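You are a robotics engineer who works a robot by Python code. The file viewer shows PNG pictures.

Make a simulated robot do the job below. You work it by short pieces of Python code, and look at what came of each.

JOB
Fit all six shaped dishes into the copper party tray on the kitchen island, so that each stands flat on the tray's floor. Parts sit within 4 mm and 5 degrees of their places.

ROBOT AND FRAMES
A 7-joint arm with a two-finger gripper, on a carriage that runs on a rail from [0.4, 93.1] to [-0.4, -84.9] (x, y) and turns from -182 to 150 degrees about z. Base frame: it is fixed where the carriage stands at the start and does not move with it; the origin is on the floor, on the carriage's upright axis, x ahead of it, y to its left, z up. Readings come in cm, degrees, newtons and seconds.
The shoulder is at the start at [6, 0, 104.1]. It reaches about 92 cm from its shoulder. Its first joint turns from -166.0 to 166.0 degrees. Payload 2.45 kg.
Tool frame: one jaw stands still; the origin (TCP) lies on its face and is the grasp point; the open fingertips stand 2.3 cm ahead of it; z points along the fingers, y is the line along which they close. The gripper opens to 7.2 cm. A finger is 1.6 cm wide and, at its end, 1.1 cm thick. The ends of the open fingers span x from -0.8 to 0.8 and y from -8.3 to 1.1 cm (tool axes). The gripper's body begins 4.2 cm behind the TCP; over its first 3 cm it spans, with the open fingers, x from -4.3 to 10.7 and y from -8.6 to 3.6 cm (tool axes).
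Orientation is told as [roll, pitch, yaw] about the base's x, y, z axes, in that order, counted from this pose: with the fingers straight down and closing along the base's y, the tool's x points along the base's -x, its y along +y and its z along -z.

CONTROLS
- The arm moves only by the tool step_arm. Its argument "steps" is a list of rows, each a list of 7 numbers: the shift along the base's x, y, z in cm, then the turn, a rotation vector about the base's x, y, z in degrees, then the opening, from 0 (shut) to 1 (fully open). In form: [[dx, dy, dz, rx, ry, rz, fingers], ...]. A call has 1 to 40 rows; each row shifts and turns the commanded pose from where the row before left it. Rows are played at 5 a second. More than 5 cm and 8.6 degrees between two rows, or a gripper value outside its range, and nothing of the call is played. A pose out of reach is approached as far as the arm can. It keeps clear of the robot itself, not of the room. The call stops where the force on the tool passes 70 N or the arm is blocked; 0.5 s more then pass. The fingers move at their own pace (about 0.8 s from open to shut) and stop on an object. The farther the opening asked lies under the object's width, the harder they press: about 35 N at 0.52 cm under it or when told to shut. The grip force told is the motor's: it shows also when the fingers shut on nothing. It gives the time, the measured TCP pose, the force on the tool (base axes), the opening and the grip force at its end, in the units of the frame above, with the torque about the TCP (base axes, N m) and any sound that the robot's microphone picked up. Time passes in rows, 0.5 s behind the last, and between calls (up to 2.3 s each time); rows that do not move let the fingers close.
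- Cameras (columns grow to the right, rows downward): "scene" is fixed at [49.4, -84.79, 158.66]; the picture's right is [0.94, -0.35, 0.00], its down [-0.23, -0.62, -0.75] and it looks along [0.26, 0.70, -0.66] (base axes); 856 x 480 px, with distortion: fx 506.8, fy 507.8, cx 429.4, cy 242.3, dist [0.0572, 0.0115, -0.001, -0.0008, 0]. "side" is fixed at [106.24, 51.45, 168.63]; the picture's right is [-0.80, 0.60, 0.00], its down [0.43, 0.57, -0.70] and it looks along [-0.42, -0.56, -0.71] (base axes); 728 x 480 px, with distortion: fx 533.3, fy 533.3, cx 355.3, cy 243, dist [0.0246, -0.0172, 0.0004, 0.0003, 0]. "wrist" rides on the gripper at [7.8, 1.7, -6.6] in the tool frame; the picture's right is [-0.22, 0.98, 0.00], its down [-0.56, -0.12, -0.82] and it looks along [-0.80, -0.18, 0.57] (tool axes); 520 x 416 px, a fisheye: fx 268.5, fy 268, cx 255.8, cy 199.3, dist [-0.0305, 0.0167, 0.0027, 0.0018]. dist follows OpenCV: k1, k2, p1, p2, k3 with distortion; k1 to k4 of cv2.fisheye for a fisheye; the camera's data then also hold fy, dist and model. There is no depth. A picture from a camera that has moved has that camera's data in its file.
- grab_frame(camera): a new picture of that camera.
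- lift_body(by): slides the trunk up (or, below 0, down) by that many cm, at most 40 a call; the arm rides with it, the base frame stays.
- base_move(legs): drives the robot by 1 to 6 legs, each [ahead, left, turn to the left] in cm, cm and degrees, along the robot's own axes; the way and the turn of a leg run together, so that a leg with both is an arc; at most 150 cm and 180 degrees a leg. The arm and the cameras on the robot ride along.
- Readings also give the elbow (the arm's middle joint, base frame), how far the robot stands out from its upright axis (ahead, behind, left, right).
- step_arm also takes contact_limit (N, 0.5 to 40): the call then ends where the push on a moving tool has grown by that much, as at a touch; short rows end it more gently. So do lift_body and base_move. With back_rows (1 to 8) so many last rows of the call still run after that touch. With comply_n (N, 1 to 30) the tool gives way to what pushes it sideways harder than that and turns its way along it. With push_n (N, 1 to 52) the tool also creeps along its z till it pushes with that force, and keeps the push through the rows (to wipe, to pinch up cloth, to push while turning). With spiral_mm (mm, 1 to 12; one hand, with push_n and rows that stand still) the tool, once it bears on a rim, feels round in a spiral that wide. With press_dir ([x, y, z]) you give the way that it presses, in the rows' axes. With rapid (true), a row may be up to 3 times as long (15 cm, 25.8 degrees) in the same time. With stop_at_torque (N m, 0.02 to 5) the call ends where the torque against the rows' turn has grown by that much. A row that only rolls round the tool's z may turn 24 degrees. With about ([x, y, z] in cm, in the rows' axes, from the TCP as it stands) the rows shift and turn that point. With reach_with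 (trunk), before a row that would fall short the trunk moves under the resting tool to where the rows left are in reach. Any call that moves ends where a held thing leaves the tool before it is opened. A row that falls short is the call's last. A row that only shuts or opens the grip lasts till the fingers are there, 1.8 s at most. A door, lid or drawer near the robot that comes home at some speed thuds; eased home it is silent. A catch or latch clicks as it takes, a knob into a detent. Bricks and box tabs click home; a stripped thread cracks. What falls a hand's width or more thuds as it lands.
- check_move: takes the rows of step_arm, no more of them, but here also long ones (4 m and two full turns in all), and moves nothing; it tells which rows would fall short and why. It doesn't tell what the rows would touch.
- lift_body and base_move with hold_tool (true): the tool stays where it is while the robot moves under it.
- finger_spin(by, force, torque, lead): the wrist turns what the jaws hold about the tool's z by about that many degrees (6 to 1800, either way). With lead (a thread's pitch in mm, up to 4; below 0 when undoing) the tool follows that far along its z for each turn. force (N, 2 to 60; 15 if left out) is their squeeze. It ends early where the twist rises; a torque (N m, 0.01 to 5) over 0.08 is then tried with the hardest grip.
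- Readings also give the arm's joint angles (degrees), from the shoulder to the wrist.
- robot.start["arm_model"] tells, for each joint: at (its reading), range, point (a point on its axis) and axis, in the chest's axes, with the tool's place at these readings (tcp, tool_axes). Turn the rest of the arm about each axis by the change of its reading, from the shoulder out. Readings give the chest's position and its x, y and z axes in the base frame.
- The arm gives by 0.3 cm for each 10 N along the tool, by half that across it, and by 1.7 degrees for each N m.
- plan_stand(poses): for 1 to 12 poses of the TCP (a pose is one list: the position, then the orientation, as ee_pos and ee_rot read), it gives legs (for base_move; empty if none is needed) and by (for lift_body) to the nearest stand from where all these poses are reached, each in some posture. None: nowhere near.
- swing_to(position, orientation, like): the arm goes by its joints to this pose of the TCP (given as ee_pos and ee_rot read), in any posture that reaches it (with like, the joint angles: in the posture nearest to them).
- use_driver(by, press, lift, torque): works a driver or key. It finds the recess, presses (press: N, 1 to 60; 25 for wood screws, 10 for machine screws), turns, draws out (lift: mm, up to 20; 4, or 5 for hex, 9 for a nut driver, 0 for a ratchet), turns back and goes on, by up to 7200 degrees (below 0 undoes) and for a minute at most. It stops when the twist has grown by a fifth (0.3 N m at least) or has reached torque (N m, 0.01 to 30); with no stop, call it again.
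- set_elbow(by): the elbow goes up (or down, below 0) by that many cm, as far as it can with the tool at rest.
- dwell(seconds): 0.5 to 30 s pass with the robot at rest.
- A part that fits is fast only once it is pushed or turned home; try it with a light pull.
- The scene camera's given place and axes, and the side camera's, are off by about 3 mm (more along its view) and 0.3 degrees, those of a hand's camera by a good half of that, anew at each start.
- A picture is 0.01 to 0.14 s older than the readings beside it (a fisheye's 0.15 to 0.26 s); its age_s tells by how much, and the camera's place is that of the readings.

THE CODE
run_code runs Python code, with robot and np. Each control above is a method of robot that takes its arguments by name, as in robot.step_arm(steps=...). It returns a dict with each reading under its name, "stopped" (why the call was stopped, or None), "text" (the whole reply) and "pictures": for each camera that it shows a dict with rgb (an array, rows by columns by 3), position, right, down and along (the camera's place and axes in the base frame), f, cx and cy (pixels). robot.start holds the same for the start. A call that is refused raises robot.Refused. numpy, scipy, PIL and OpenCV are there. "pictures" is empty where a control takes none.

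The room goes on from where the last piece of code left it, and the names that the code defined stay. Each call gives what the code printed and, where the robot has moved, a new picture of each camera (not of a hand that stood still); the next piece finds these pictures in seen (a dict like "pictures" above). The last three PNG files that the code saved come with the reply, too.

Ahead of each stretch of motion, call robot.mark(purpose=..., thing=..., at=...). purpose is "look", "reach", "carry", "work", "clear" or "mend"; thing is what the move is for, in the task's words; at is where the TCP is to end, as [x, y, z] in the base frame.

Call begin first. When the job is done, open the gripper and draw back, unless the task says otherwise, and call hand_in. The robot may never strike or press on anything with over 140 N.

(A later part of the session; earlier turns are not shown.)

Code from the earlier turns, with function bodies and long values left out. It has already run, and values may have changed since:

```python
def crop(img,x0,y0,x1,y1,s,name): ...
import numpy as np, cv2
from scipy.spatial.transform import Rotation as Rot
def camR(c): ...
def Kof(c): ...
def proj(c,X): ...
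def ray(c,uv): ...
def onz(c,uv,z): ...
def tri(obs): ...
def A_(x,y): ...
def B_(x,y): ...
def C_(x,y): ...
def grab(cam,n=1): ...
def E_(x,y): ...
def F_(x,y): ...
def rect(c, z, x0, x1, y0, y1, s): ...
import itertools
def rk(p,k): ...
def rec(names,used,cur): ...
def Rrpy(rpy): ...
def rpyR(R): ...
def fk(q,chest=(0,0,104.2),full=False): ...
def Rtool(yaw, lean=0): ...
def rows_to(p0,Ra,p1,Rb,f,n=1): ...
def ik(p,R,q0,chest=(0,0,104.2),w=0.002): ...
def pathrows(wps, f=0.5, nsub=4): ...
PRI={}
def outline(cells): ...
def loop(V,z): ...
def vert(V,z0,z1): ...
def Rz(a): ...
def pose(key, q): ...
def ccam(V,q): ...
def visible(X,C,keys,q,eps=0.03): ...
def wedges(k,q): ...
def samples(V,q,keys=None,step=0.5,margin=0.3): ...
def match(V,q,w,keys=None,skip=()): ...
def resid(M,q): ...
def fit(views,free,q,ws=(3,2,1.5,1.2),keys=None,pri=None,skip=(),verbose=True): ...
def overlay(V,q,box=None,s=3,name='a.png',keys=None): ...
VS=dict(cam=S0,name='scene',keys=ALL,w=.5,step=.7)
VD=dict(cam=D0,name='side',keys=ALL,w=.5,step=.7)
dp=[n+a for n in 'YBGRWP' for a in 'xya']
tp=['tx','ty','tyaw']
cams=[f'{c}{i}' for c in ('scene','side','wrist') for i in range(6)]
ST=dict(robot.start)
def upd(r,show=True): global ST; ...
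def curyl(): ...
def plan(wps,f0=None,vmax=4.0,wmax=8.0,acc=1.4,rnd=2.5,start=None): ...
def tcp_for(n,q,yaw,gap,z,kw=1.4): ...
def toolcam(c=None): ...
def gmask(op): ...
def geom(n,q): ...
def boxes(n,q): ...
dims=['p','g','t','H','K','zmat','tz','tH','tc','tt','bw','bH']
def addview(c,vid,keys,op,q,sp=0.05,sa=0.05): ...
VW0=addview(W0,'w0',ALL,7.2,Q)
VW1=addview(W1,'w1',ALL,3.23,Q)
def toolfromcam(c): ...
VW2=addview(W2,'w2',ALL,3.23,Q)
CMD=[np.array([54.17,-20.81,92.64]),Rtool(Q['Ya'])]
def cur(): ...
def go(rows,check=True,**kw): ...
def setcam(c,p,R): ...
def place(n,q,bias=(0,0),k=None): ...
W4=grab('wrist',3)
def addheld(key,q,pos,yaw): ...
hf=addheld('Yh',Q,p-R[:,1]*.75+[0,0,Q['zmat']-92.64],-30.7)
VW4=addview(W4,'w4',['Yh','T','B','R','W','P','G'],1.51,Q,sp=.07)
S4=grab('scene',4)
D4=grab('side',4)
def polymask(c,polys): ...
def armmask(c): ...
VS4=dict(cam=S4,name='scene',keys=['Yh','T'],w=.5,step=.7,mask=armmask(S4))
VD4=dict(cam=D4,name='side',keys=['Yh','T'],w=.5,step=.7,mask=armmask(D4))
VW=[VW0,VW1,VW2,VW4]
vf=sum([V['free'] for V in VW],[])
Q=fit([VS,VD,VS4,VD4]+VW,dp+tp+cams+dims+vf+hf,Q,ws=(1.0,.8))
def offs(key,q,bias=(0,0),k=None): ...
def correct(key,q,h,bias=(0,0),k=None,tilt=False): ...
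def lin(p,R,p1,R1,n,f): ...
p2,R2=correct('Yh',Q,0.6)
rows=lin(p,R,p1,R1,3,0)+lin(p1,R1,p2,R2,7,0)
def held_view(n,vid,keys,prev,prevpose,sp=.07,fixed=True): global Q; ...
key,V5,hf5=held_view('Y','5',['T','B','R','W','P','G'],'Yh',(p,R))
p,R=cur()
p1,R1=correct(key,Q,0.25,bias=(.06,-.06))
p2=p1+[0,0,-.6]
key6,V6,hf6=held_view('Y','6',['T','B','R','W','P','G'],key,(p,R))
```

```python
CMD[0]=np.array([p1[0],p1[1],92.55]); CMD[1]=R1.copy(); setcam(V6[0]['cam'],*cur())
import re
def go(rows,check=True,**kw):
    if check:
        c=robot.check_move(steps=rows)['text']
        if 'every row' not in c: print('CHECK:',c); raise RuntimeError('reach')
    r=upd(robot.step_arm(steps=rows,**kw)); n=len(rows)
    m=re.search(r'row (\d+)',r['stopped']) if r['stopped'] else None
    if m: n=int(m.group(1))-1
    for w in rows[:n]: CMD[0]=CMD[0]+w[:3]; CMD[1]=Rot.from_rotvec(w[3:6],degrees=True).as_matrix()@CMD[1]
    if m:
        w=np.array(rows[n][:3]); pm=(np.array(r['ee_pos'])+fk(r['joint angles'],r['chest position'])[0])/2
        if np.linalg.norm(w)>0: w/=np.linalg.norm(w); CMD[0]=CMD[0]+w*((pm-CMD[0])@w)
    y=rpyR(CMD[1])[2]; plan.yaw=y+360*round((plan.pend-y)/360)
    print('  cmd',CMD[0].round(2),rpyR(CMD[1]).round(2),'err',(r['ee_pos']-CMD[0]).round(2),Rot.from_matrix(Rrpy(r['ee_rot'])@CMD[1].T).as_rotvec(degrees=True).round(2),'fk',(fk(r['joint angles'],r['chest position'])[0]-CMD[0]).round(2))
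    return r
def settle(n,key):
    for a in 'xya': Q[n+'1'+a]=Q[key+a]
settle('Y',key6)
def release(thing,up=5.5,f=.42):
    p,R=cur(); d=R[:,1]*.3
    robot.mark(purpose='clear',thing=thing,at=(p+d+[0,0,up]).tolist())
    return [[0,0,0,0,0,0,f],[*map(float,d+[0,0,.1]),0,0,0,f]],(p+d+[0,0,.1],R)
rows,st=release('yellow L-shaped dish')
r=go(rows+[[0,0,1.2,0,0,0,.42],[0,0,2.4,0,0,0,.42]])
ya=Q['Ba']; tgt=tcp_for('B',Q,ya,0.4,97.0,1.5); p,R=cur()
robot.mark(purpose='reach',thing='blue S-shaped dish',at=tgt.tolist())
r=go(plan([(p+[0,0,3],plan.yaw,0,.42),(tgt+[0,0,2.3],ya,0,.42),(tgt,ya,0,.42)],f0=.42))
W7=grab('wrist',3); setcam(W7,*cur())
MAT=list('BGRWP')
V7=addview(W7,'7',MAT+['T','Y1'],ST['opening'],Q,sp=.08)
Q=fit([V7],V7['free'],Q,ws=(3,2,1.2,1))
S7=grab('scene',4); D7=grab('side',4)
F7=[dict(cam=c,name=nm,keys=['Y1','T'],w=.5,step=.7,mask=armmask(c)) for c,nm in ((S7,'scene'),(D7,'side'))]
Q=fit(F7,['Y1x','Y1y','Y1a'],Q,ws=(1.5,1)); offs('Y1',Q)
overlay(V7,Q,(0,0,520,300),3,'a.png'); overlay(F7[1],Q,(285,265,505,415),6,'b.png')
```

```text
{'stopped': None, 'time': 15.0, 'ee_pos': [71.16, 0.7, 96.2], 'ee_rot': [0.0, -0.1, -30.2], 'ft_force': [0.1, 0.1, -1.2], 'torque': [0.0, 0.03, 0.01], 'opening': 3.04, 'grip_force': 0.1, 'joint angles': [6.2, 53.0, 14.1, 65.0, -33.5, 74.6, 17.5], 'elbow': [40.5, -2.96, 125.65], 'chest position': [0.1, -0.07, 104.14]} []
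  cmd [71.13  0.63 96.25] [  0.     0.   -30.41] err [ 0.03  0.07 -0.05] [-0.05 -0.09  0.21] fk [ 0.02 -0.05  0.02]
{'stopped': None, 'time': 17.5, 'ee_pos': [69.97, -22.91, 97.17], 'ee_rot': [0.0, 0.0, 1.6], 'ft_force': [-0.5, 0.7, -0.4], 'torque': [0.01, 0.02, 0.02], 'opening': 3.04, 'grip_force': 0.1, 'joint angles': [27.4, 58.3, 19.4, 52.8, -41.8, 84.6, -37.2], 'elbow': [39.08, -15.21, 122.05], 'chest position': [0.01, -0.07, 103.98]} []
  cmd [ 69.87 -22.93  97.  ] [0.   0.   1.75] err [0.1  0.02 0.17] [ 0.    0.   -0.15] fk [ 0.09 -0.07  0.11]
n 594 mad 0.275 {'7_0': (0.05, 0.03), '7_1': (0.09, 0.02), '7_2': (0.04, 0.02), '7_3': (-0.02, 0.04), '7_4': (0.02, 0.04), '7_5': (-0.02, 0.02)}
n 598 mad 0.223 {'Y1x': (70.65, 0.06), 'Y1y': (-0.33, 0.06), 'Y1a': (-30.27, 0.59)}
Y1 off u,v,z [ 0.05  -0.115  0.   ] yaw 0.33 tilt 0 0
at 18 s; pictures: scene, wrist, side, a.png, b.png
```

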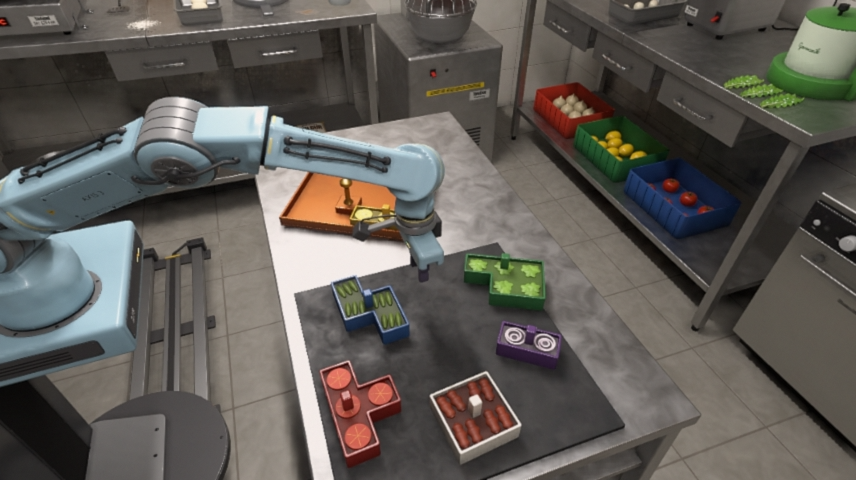

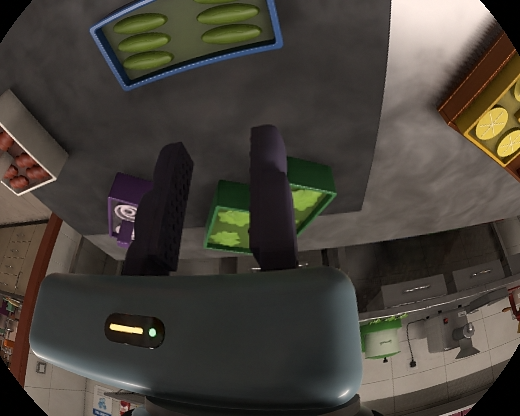

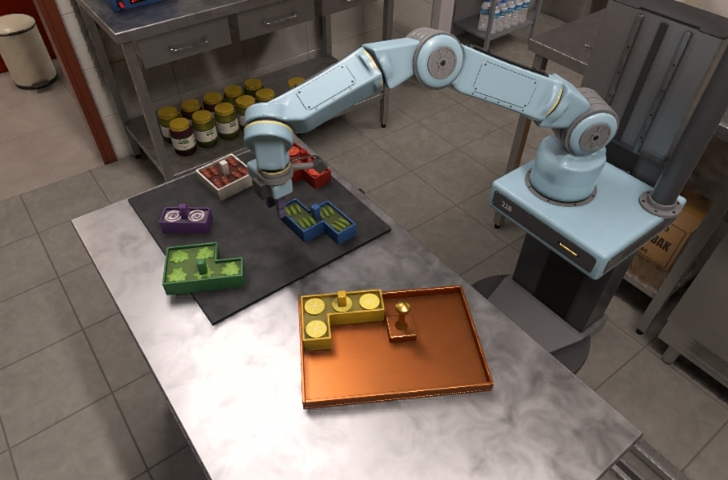

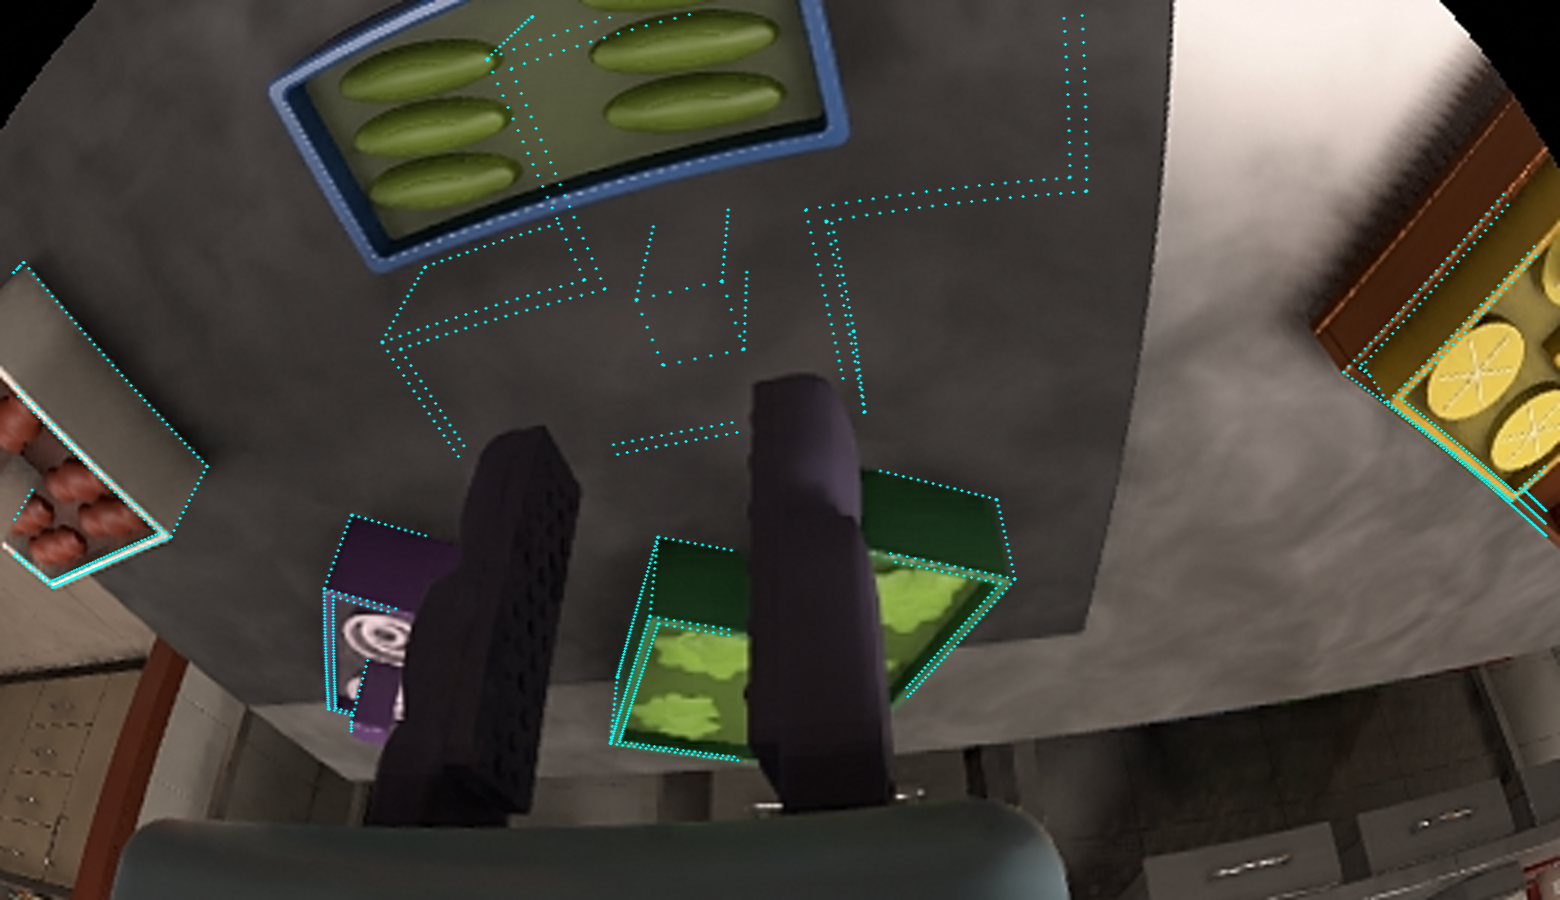

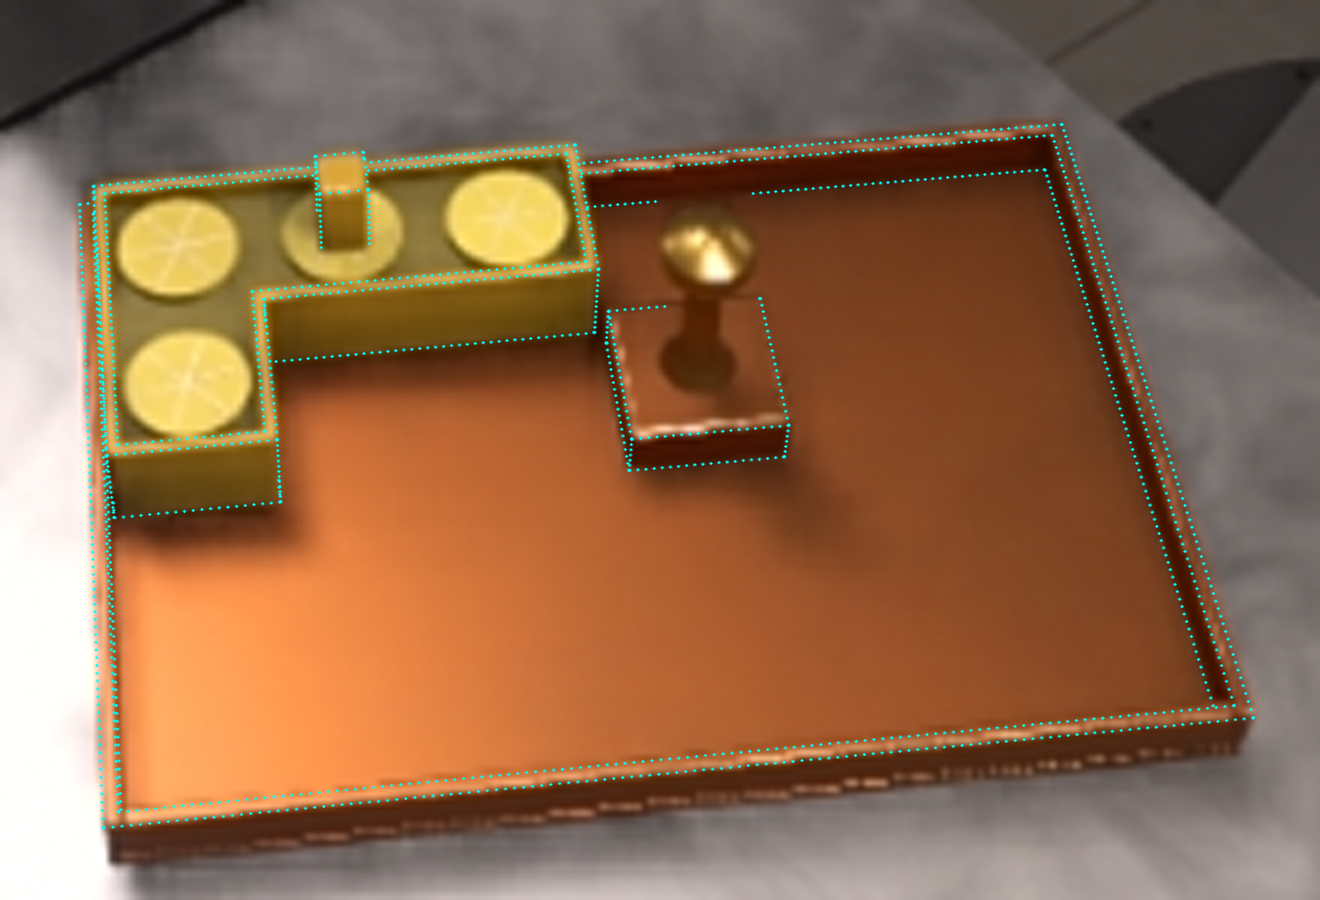

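```python
X,e=tri([(ccam(F7[0],Q),(367.5,292)),(ccam(F7[1],Q),(315.5,206.5))]); print(X,e)
Q['B0x'],Q['B0y'],Q['B0a']=Q['Bx'],Q['By'],Q['Ba']
# keep the old place of blue for the old views under another name
_pose=pose
def pose(key,q):
    if len(key)==2 and key[1]=='0': return Rz(q[key+'a']),np.array([q[key+'x'],q[key+'y'],q['zmat']])
    return _pose(key,q)
for V in [VS,VD,VW0,VW1,VW2,VW4,V5[0],V6[0]]: V['keys']=['B0' if k=='B' else k for k in V['keys']]
Q['Bx'],Q['By']=X[:2]
for V in F7: V['keys']=MAT+['Y1','T']
Q=fit(F7,['Bx','By','Ba'],Q,ws=(3,2,1.2),keys=['B'],skip=('ti',))
Q=fit(F7+[V7],['Bx','By','Ba']+V7['free'],Q,ws=(3,2,1.2,1))
q2=fit(F7+[V7],[n+a for n in 'GRWP' for a in 'xya']+tp,Q,ws=(2,1.2),verbose=False)
print({k:round(q2[k]-Q[k],2) for k in [n+a for n in 'GRWP' for a in 'xya']+tp})
overlay(V7,Q,(0,0,520,300),3,'a.png'); overlay(F7[0],Q,(270,150,590,480),4,'b.png'); overlay(F7[1],Q,(150,130,510,420),4,'c.png')
```

```text
[ 60.78113261 -23.38632497  91.91201335] [array([1.3, 0.2]), array([ 1. , -0.3])]
n 190 mad 0.438 {'Bx': (60.66, 0.06), 'By': (-23.48, 0.11), 'Ba': (0.31, 0.67)}
n 2578 mad 0.261 {'Bx': (60.65, 0.02), 'By': (-23.48, 0.04), 'Ba': (0.52, 0.33), '7_0': (0.06, 0.03), '7_1': (0.07, 0.02), '7_2': (0.02, 0.02), '7_3': (0.0, 0.04), '7_4': (0.02, 0.04), '7_5': (0.01, 0.02)}
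{'Gx': np.float64(-0.0), 'Gy': np.float64(-0.02), 'Ga': np.float64(-0.14), 'Rx': np.float64(0.01), 'Ry': np.float64(0.02), 'Ra': np.float64(-0.13), 'Wx': np.float64(0.04), 'Wy': np.float64(0.05), 'Wa': np.float64(0.04), 'Px': np.float64(-0.03), 'Py': np.float64(-0.04), 'Pa': np.float64(-0.28), 'tx': np.float64(-0.05), 'ty': np.float64(0.01), 'tyaw': np.float64(-0.15)}
at 18 s; pictures: a.png, b.png, c.png
```

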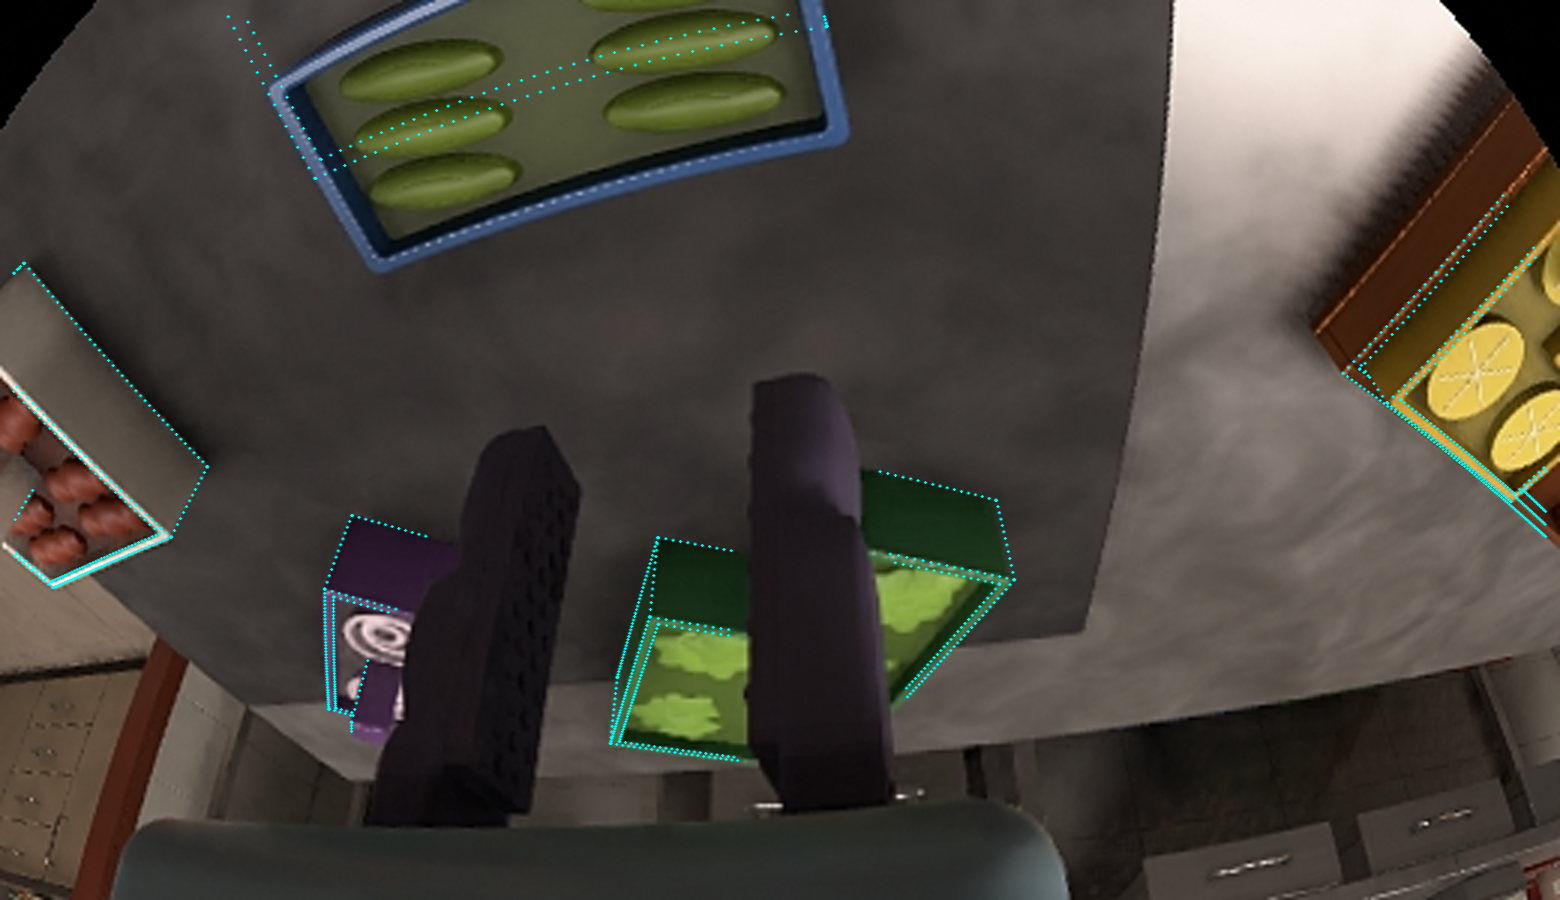

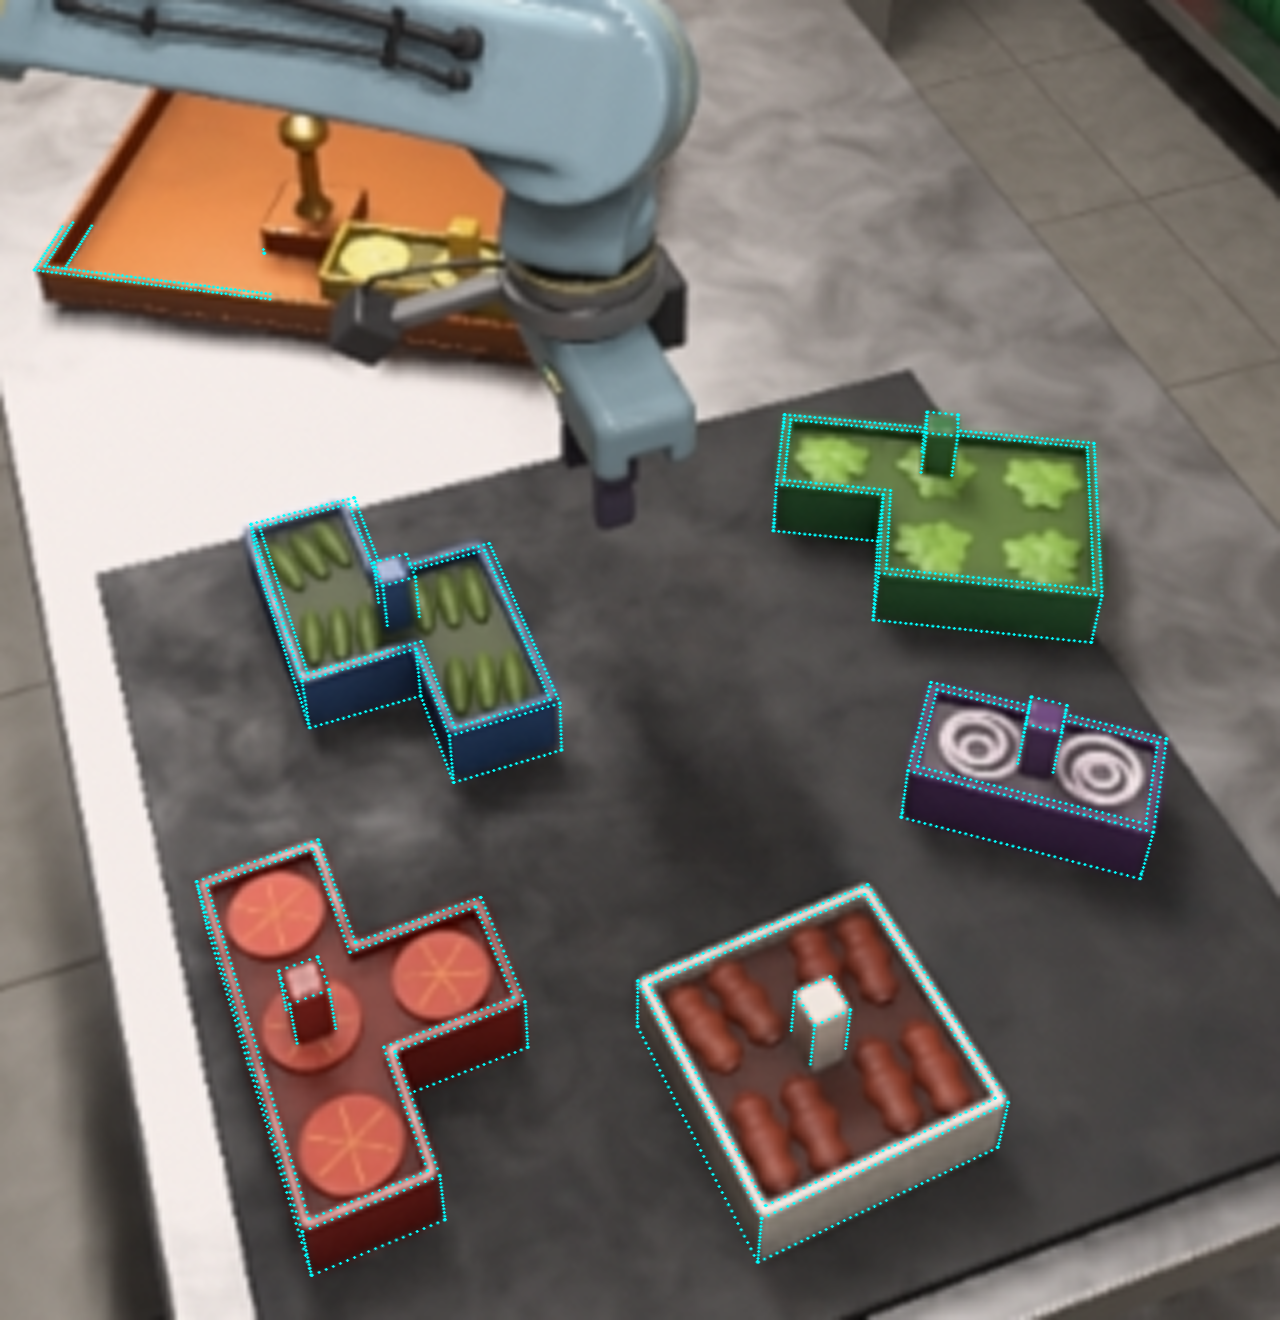

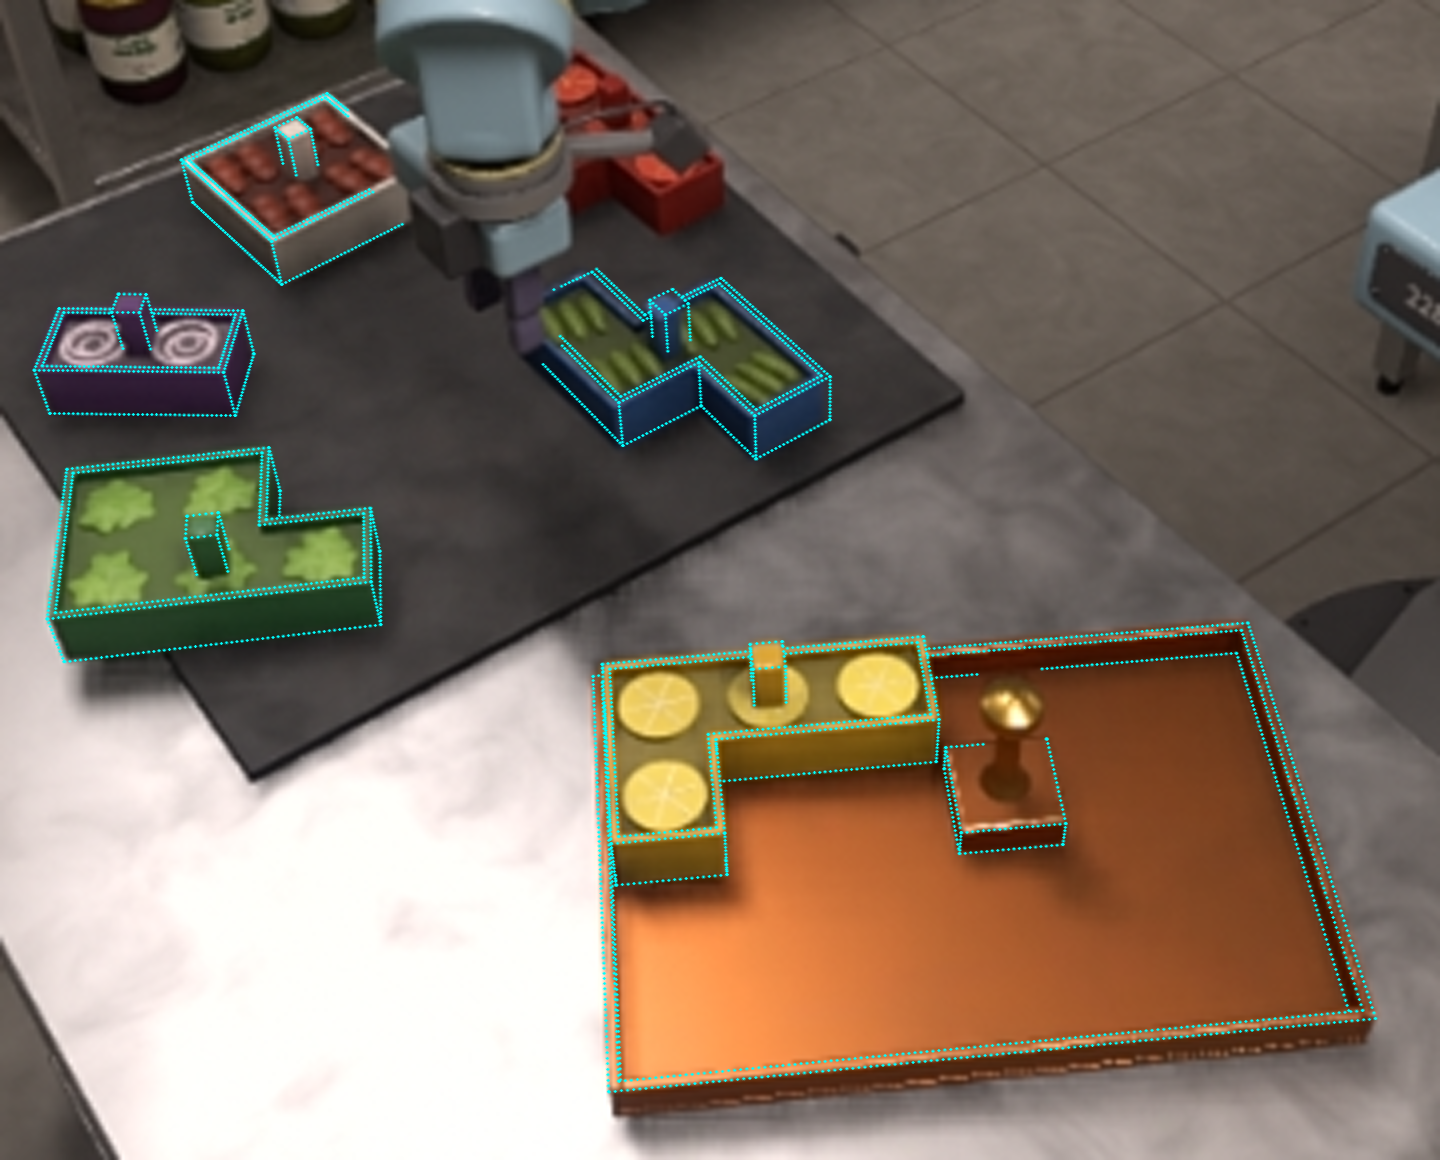

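```python
W8=grab('wrist',2); setcam(W8,*cur()); S8=grab('scene',3); D8=grab('side',3)
print(W7['age_s'],W8['age_s'],S7['age_s'],D7['age_s'])
for a,b in ((W7,W8),(S7,S8),(D7,D8)): print((np.abs(a['flt']-b['flt']).max(2)>25).sum())
V8=addview(W8,'8',MAT+['T','Y1'],ST['opening'],Q,sp=.08)
for i in range(6): Q[f'8_{i}']=Q[f'7_{i}']
F8=[dict(cam=c,name=nm,keys=MAT+['Y1','T'],w=.5,step=.7,mask=armmask(c)) for c,nm in ((S8,'scene'),(D8,'side'))]
overlay(V8,Q,(0,0,520,300),3,'a.png'); overlay(F8[0],Q,(280,240,480,380),6,'b.png'); overlay(F8[1],Q,(250,170,400,270),7,'c.png')
```

```text
0.185 0.185 0.067 0.099
0
0
0
at 18 s; pictures: a.png, b.png, c.png
```

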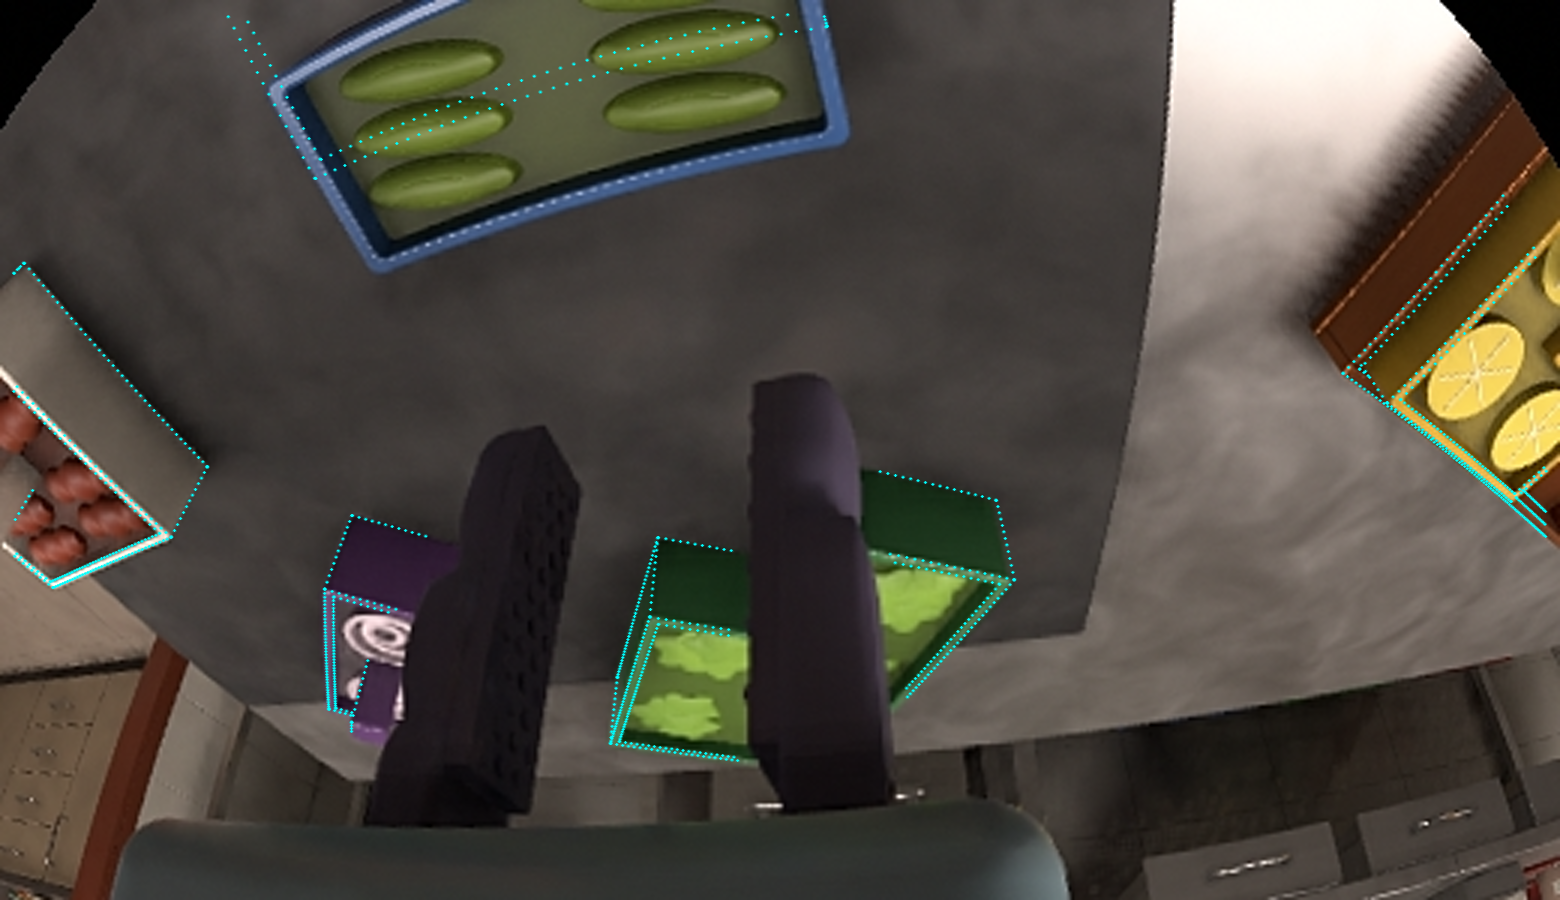

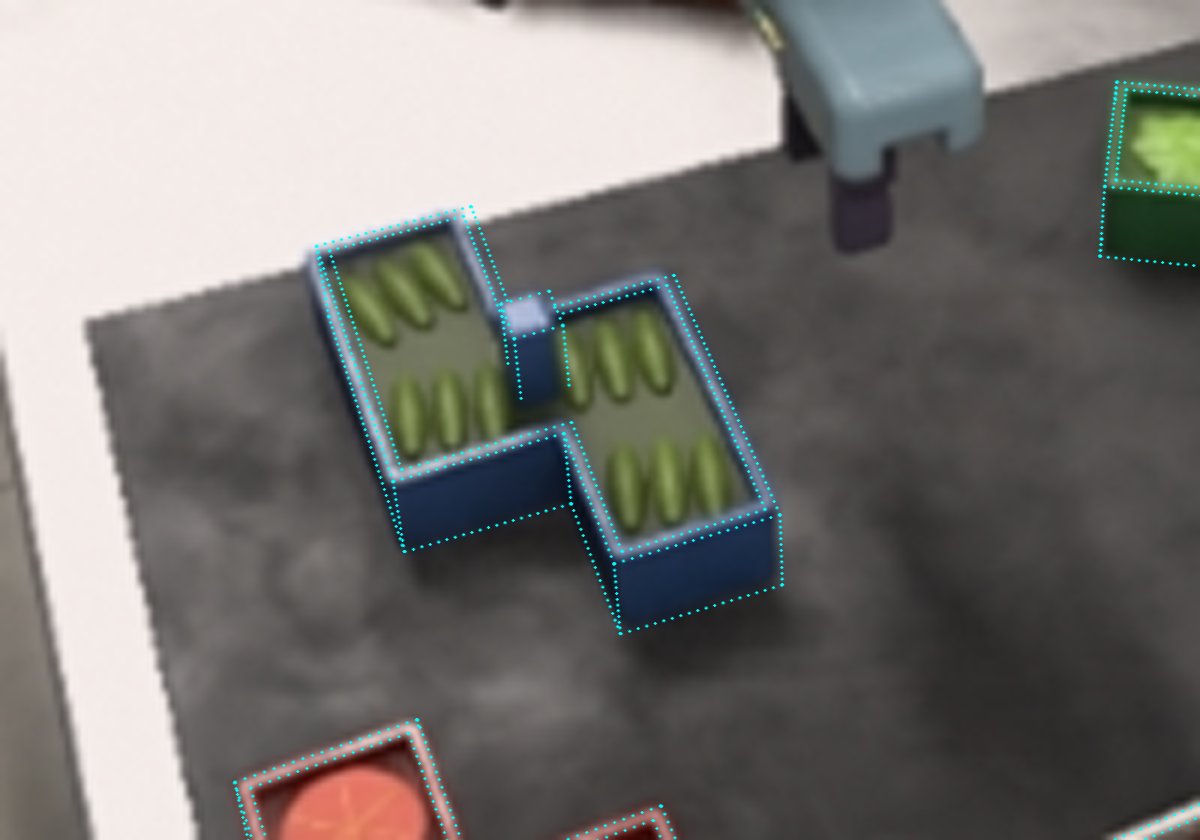

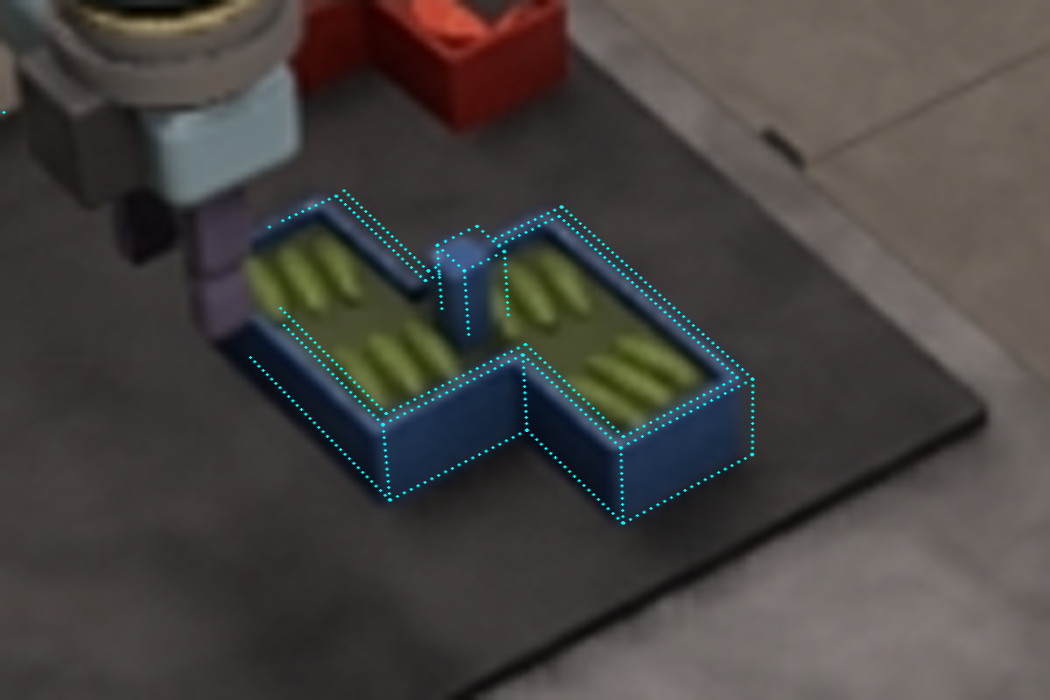

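```python
r=upd(robot.dwell(seconds=0.7)); print(r['text'])
W8=grab('wrist',2); setcam(W8,*cur()); S8=grab('scene',3); D8=grab('side',3)
crop(S8['rgb'],280,240,480,380,6,'b.png'); crop(D8['rgb'],250,170,400,270,7,'c.png')
```

```text
{'stopped': None, 'time': 18.5, 'ee_pos': [69.98, -22.89, 97.15], 'ee_rot': [0.0, 0.1, 1.6], 'ft_force': [1.2, 0.1, 0.4], 'torque': [0.03, 0.03, 0.01], 'opening': 3.04, 'grip_force': 0.0, 'joint angles': [27.3, 58.3, 19.3, 52.8, -41.8, 84.6, -37.2], 'elbow': [39.08, -15.21, 122.05], 'chest position': [0.01, -0.08, 103.98]} []
time: 18.5
ee_pos: [69.98, -22.89, 97.15]
ee_rot: [0.0, 0.1, 1.6]
ft_force: [1.2, 0.1, 0.4]
mean force: [-0.23, -0.17, -0.2]
torque: [0.03, 0.03, 0.01]
opening: 3.04
grip_force: 0.0
joint angles: [27.3, 58.3, 19.3, 52.8, -41.8, 84.6, -37.2]
elbow: [39.08, -15.21, 122.05]
trunk travel left (down, up): [-52.4, 6.6]
robot x, y, heading: [-0.13, 0.36, 0.1]
stands out: [76.3, 22.8, 114.2, 105.9]
chest position: [0.01, -0.08, 103.98]
chest axes: [[1.0, 0.0, 0.0], [0.0, 1.0, 0.0], [0.0, 0.0, 1.0]]
at 19 s; pictures: scene, wrist, side, b.png, c.png
```

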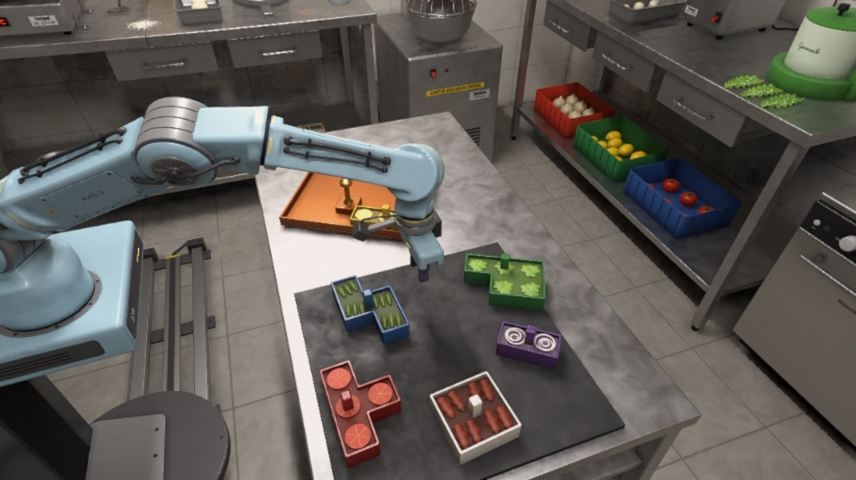

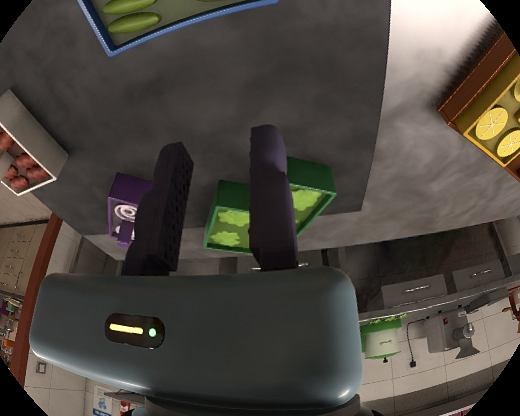

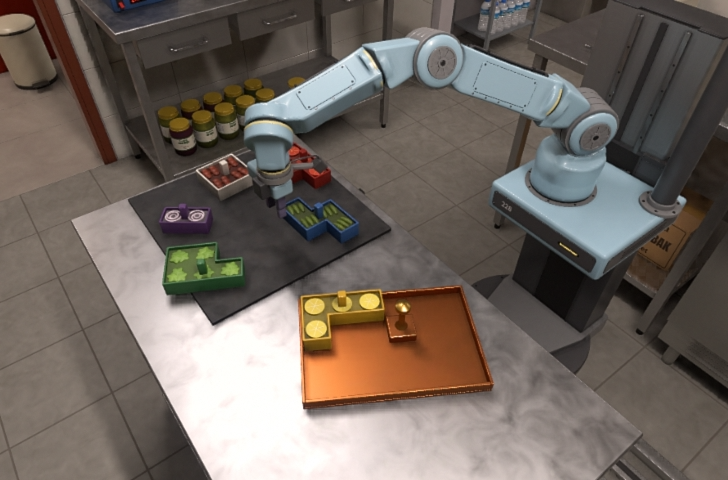

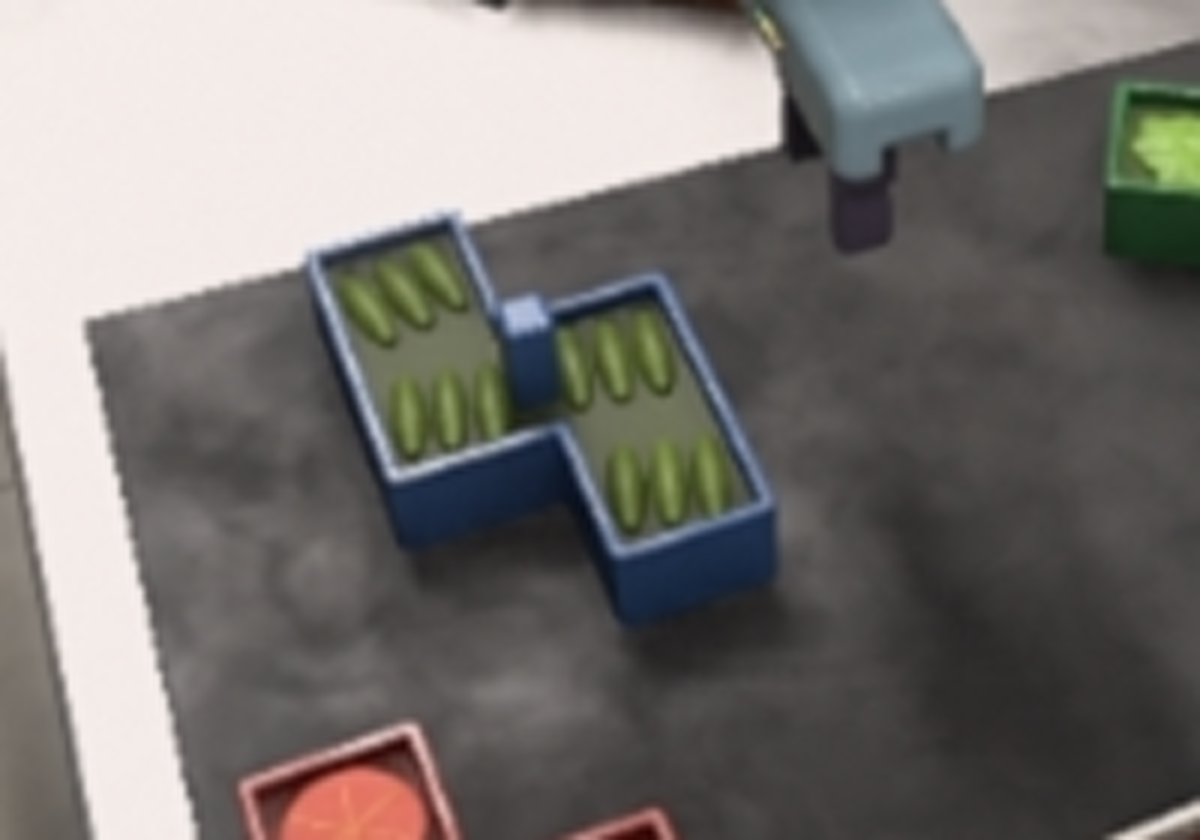

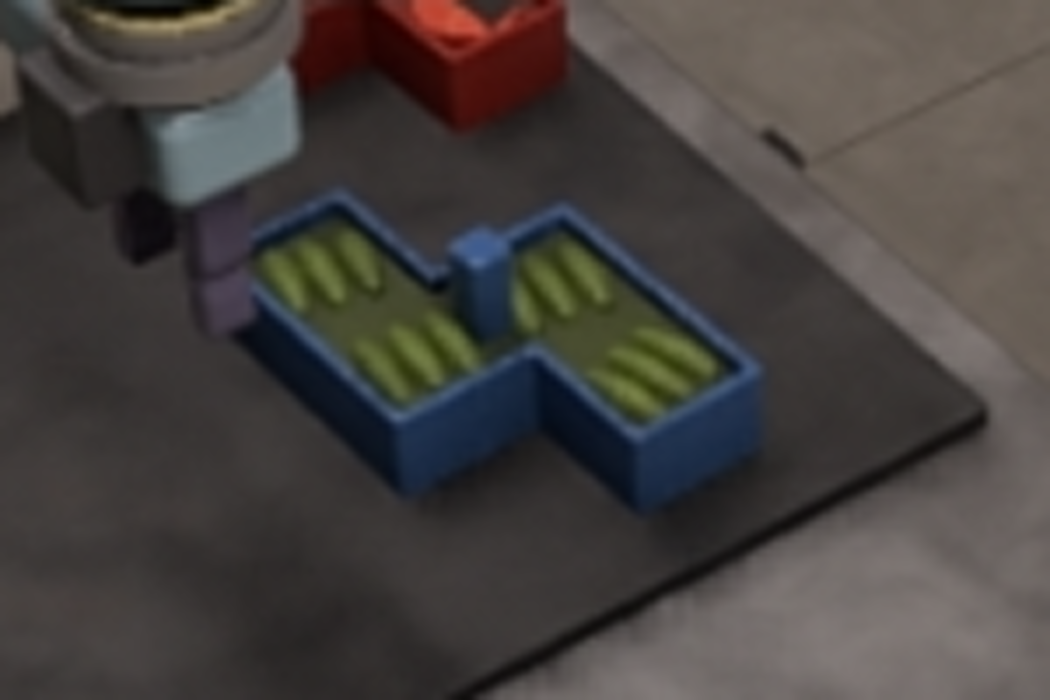

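```python
V8=addview(W8,'8',MAT+['T','Y1'],ST['opening'],Q,sp=.08)
for i in range(6): Q[f'8_{i}']=Q[f'7_{i}']
F8=[dict(cam=c,name=nm,keys=MAT+['Y1','T'],w=.5,step=.7,mask=armmask(c)) for c,nm in ((S8,'scene'),(D8,'side'))]
Q=fit(F8,['Bx','By','Ba'],Q,ws=(3,2,1.2),keys=['B'],skip=('ti',))
Q=fit(F8+[V8],['Bx','By','Ba']+V8['free'],Q,ws=(2,1.2,1))
ya=Q['Ba']; tgt=tcp_for('B',Q,ya,0.4,96.0,1.5); p,R=cur()
robot.mark(purpose='mend',thing='blue S-shaped dish',at=tgt.tolist())
r=go(plan([(tgt+[.6,0,.6],ya,0,.42),(tgt,ya,0,.42)],f0=.42,vmax=3,acc=1.2))
def look(vid,n,keys,sp=.08):
    """wrist picture over a dish on the mat: refit the camera's pose and that dish"""
    global Q
    c=grab('wrist',3); setcam(c,*cur()); V=addview(c,vid,keys,ST['opening'],Q,sp=sp)
    old=np.array([Q[n+a] for a in 'xya'])
    Q=fit([V],V['free'],Q,ws=(4,3,2),verbose=False)
    Q=fit([V],V['free']+[n+a for a in 'xya'],Q,ws=(2,1.2,1),pri={n+'x':(old[0],.1),n+'y':(old[1],.1)})
    print('dish change',(np.array([Q[n+a] for a in 'xya'])-old).round(2))
    p,R=truetool(V); kn=(np.array([Q[n+'x'],Q[n+'y'],Q['zmat']+Q['K']])-p)@R; print('knob top in tool',kn.round(2),'true tool - cmd',(p-cur()[0]).round(2))
    return V
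def truetool(V):
    p,R=V.get('cmd') or cur(); V['cmd']=(p,R)
    V0={k:v for k,v in V.items() if k!='id'}
    return p+ccam(V,Q)['position']-ccam(V0,Q)['position'],R
V9=look('9','B',MAT+['T','Y1'])
overlay(V9,Q,(0,0,520,300),3,'a.png')
```

```text
n 246 mad 0.175 {'Bx': (60.43, 0.04), 'By': (-23.38, 0.08), 'Ba': (2.42, 0.5)}
n 2660 mad 0.245 {'Bx': (60.41, 0.02), 'By': (-23.32, 0.03), 'Ba': (2.3, 0.22), '8_0': (0.06, 0.03), '8_1': (0.07, 0.02), '8_2': (0.01, 0.02), '8_3': (-0.0, 0.04), '8_4': (0.01, 0.04), '8_5': (0.02, 0.02)}
{'stopped': None, 'time': 20.2, 'ee_pos': [60.43, -22.19, 96.05], 'ee_rot': [-0.1, 0.0, 2.1], 'ft_force': [-0.8, 0.2, -0.4], 'torque': [-0.01, -0.01, 0.0], 'opening': 3.04, 'grip_force': 0.1, 'joint angles': [34.8, 45.1, 21.2, 84.0, -35.7, 63.8, -27.9], 'elbow': [32.41, -16.6, 130.37], 'chest position': [0.0, -0.08, 103.98]} []
  cmd [ 60.36 -22.17  96.  ] [0.  0.  2.3] err [ 0.07 -0.02  0.05] [-0.1 -0.  -0.2] fk [ 0.02 -0.04 -0.01]
n 1072 mad 0.283 {'9_0': (0.02, 0.03), '9_1': (0.04, 0.02), '9_2': (0.01, 0.01), '9_3': (-0.01, 0.04), '9_4': (-0.02, 0.04), '9_5': (-0.01, 0.02), 'Bx': (60.39, 0.01), 'By': (-23.35, 0.02), 'Ba': (2.52, 0.1)}
dish change [-0.02 -0.03  0.22]
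knob top in tool [ 0.05 -1.2   3.91] true tool - cmd [0.03 0.02 0.03]
at 20 s; pictures: scene, wrist, side, a.png
```

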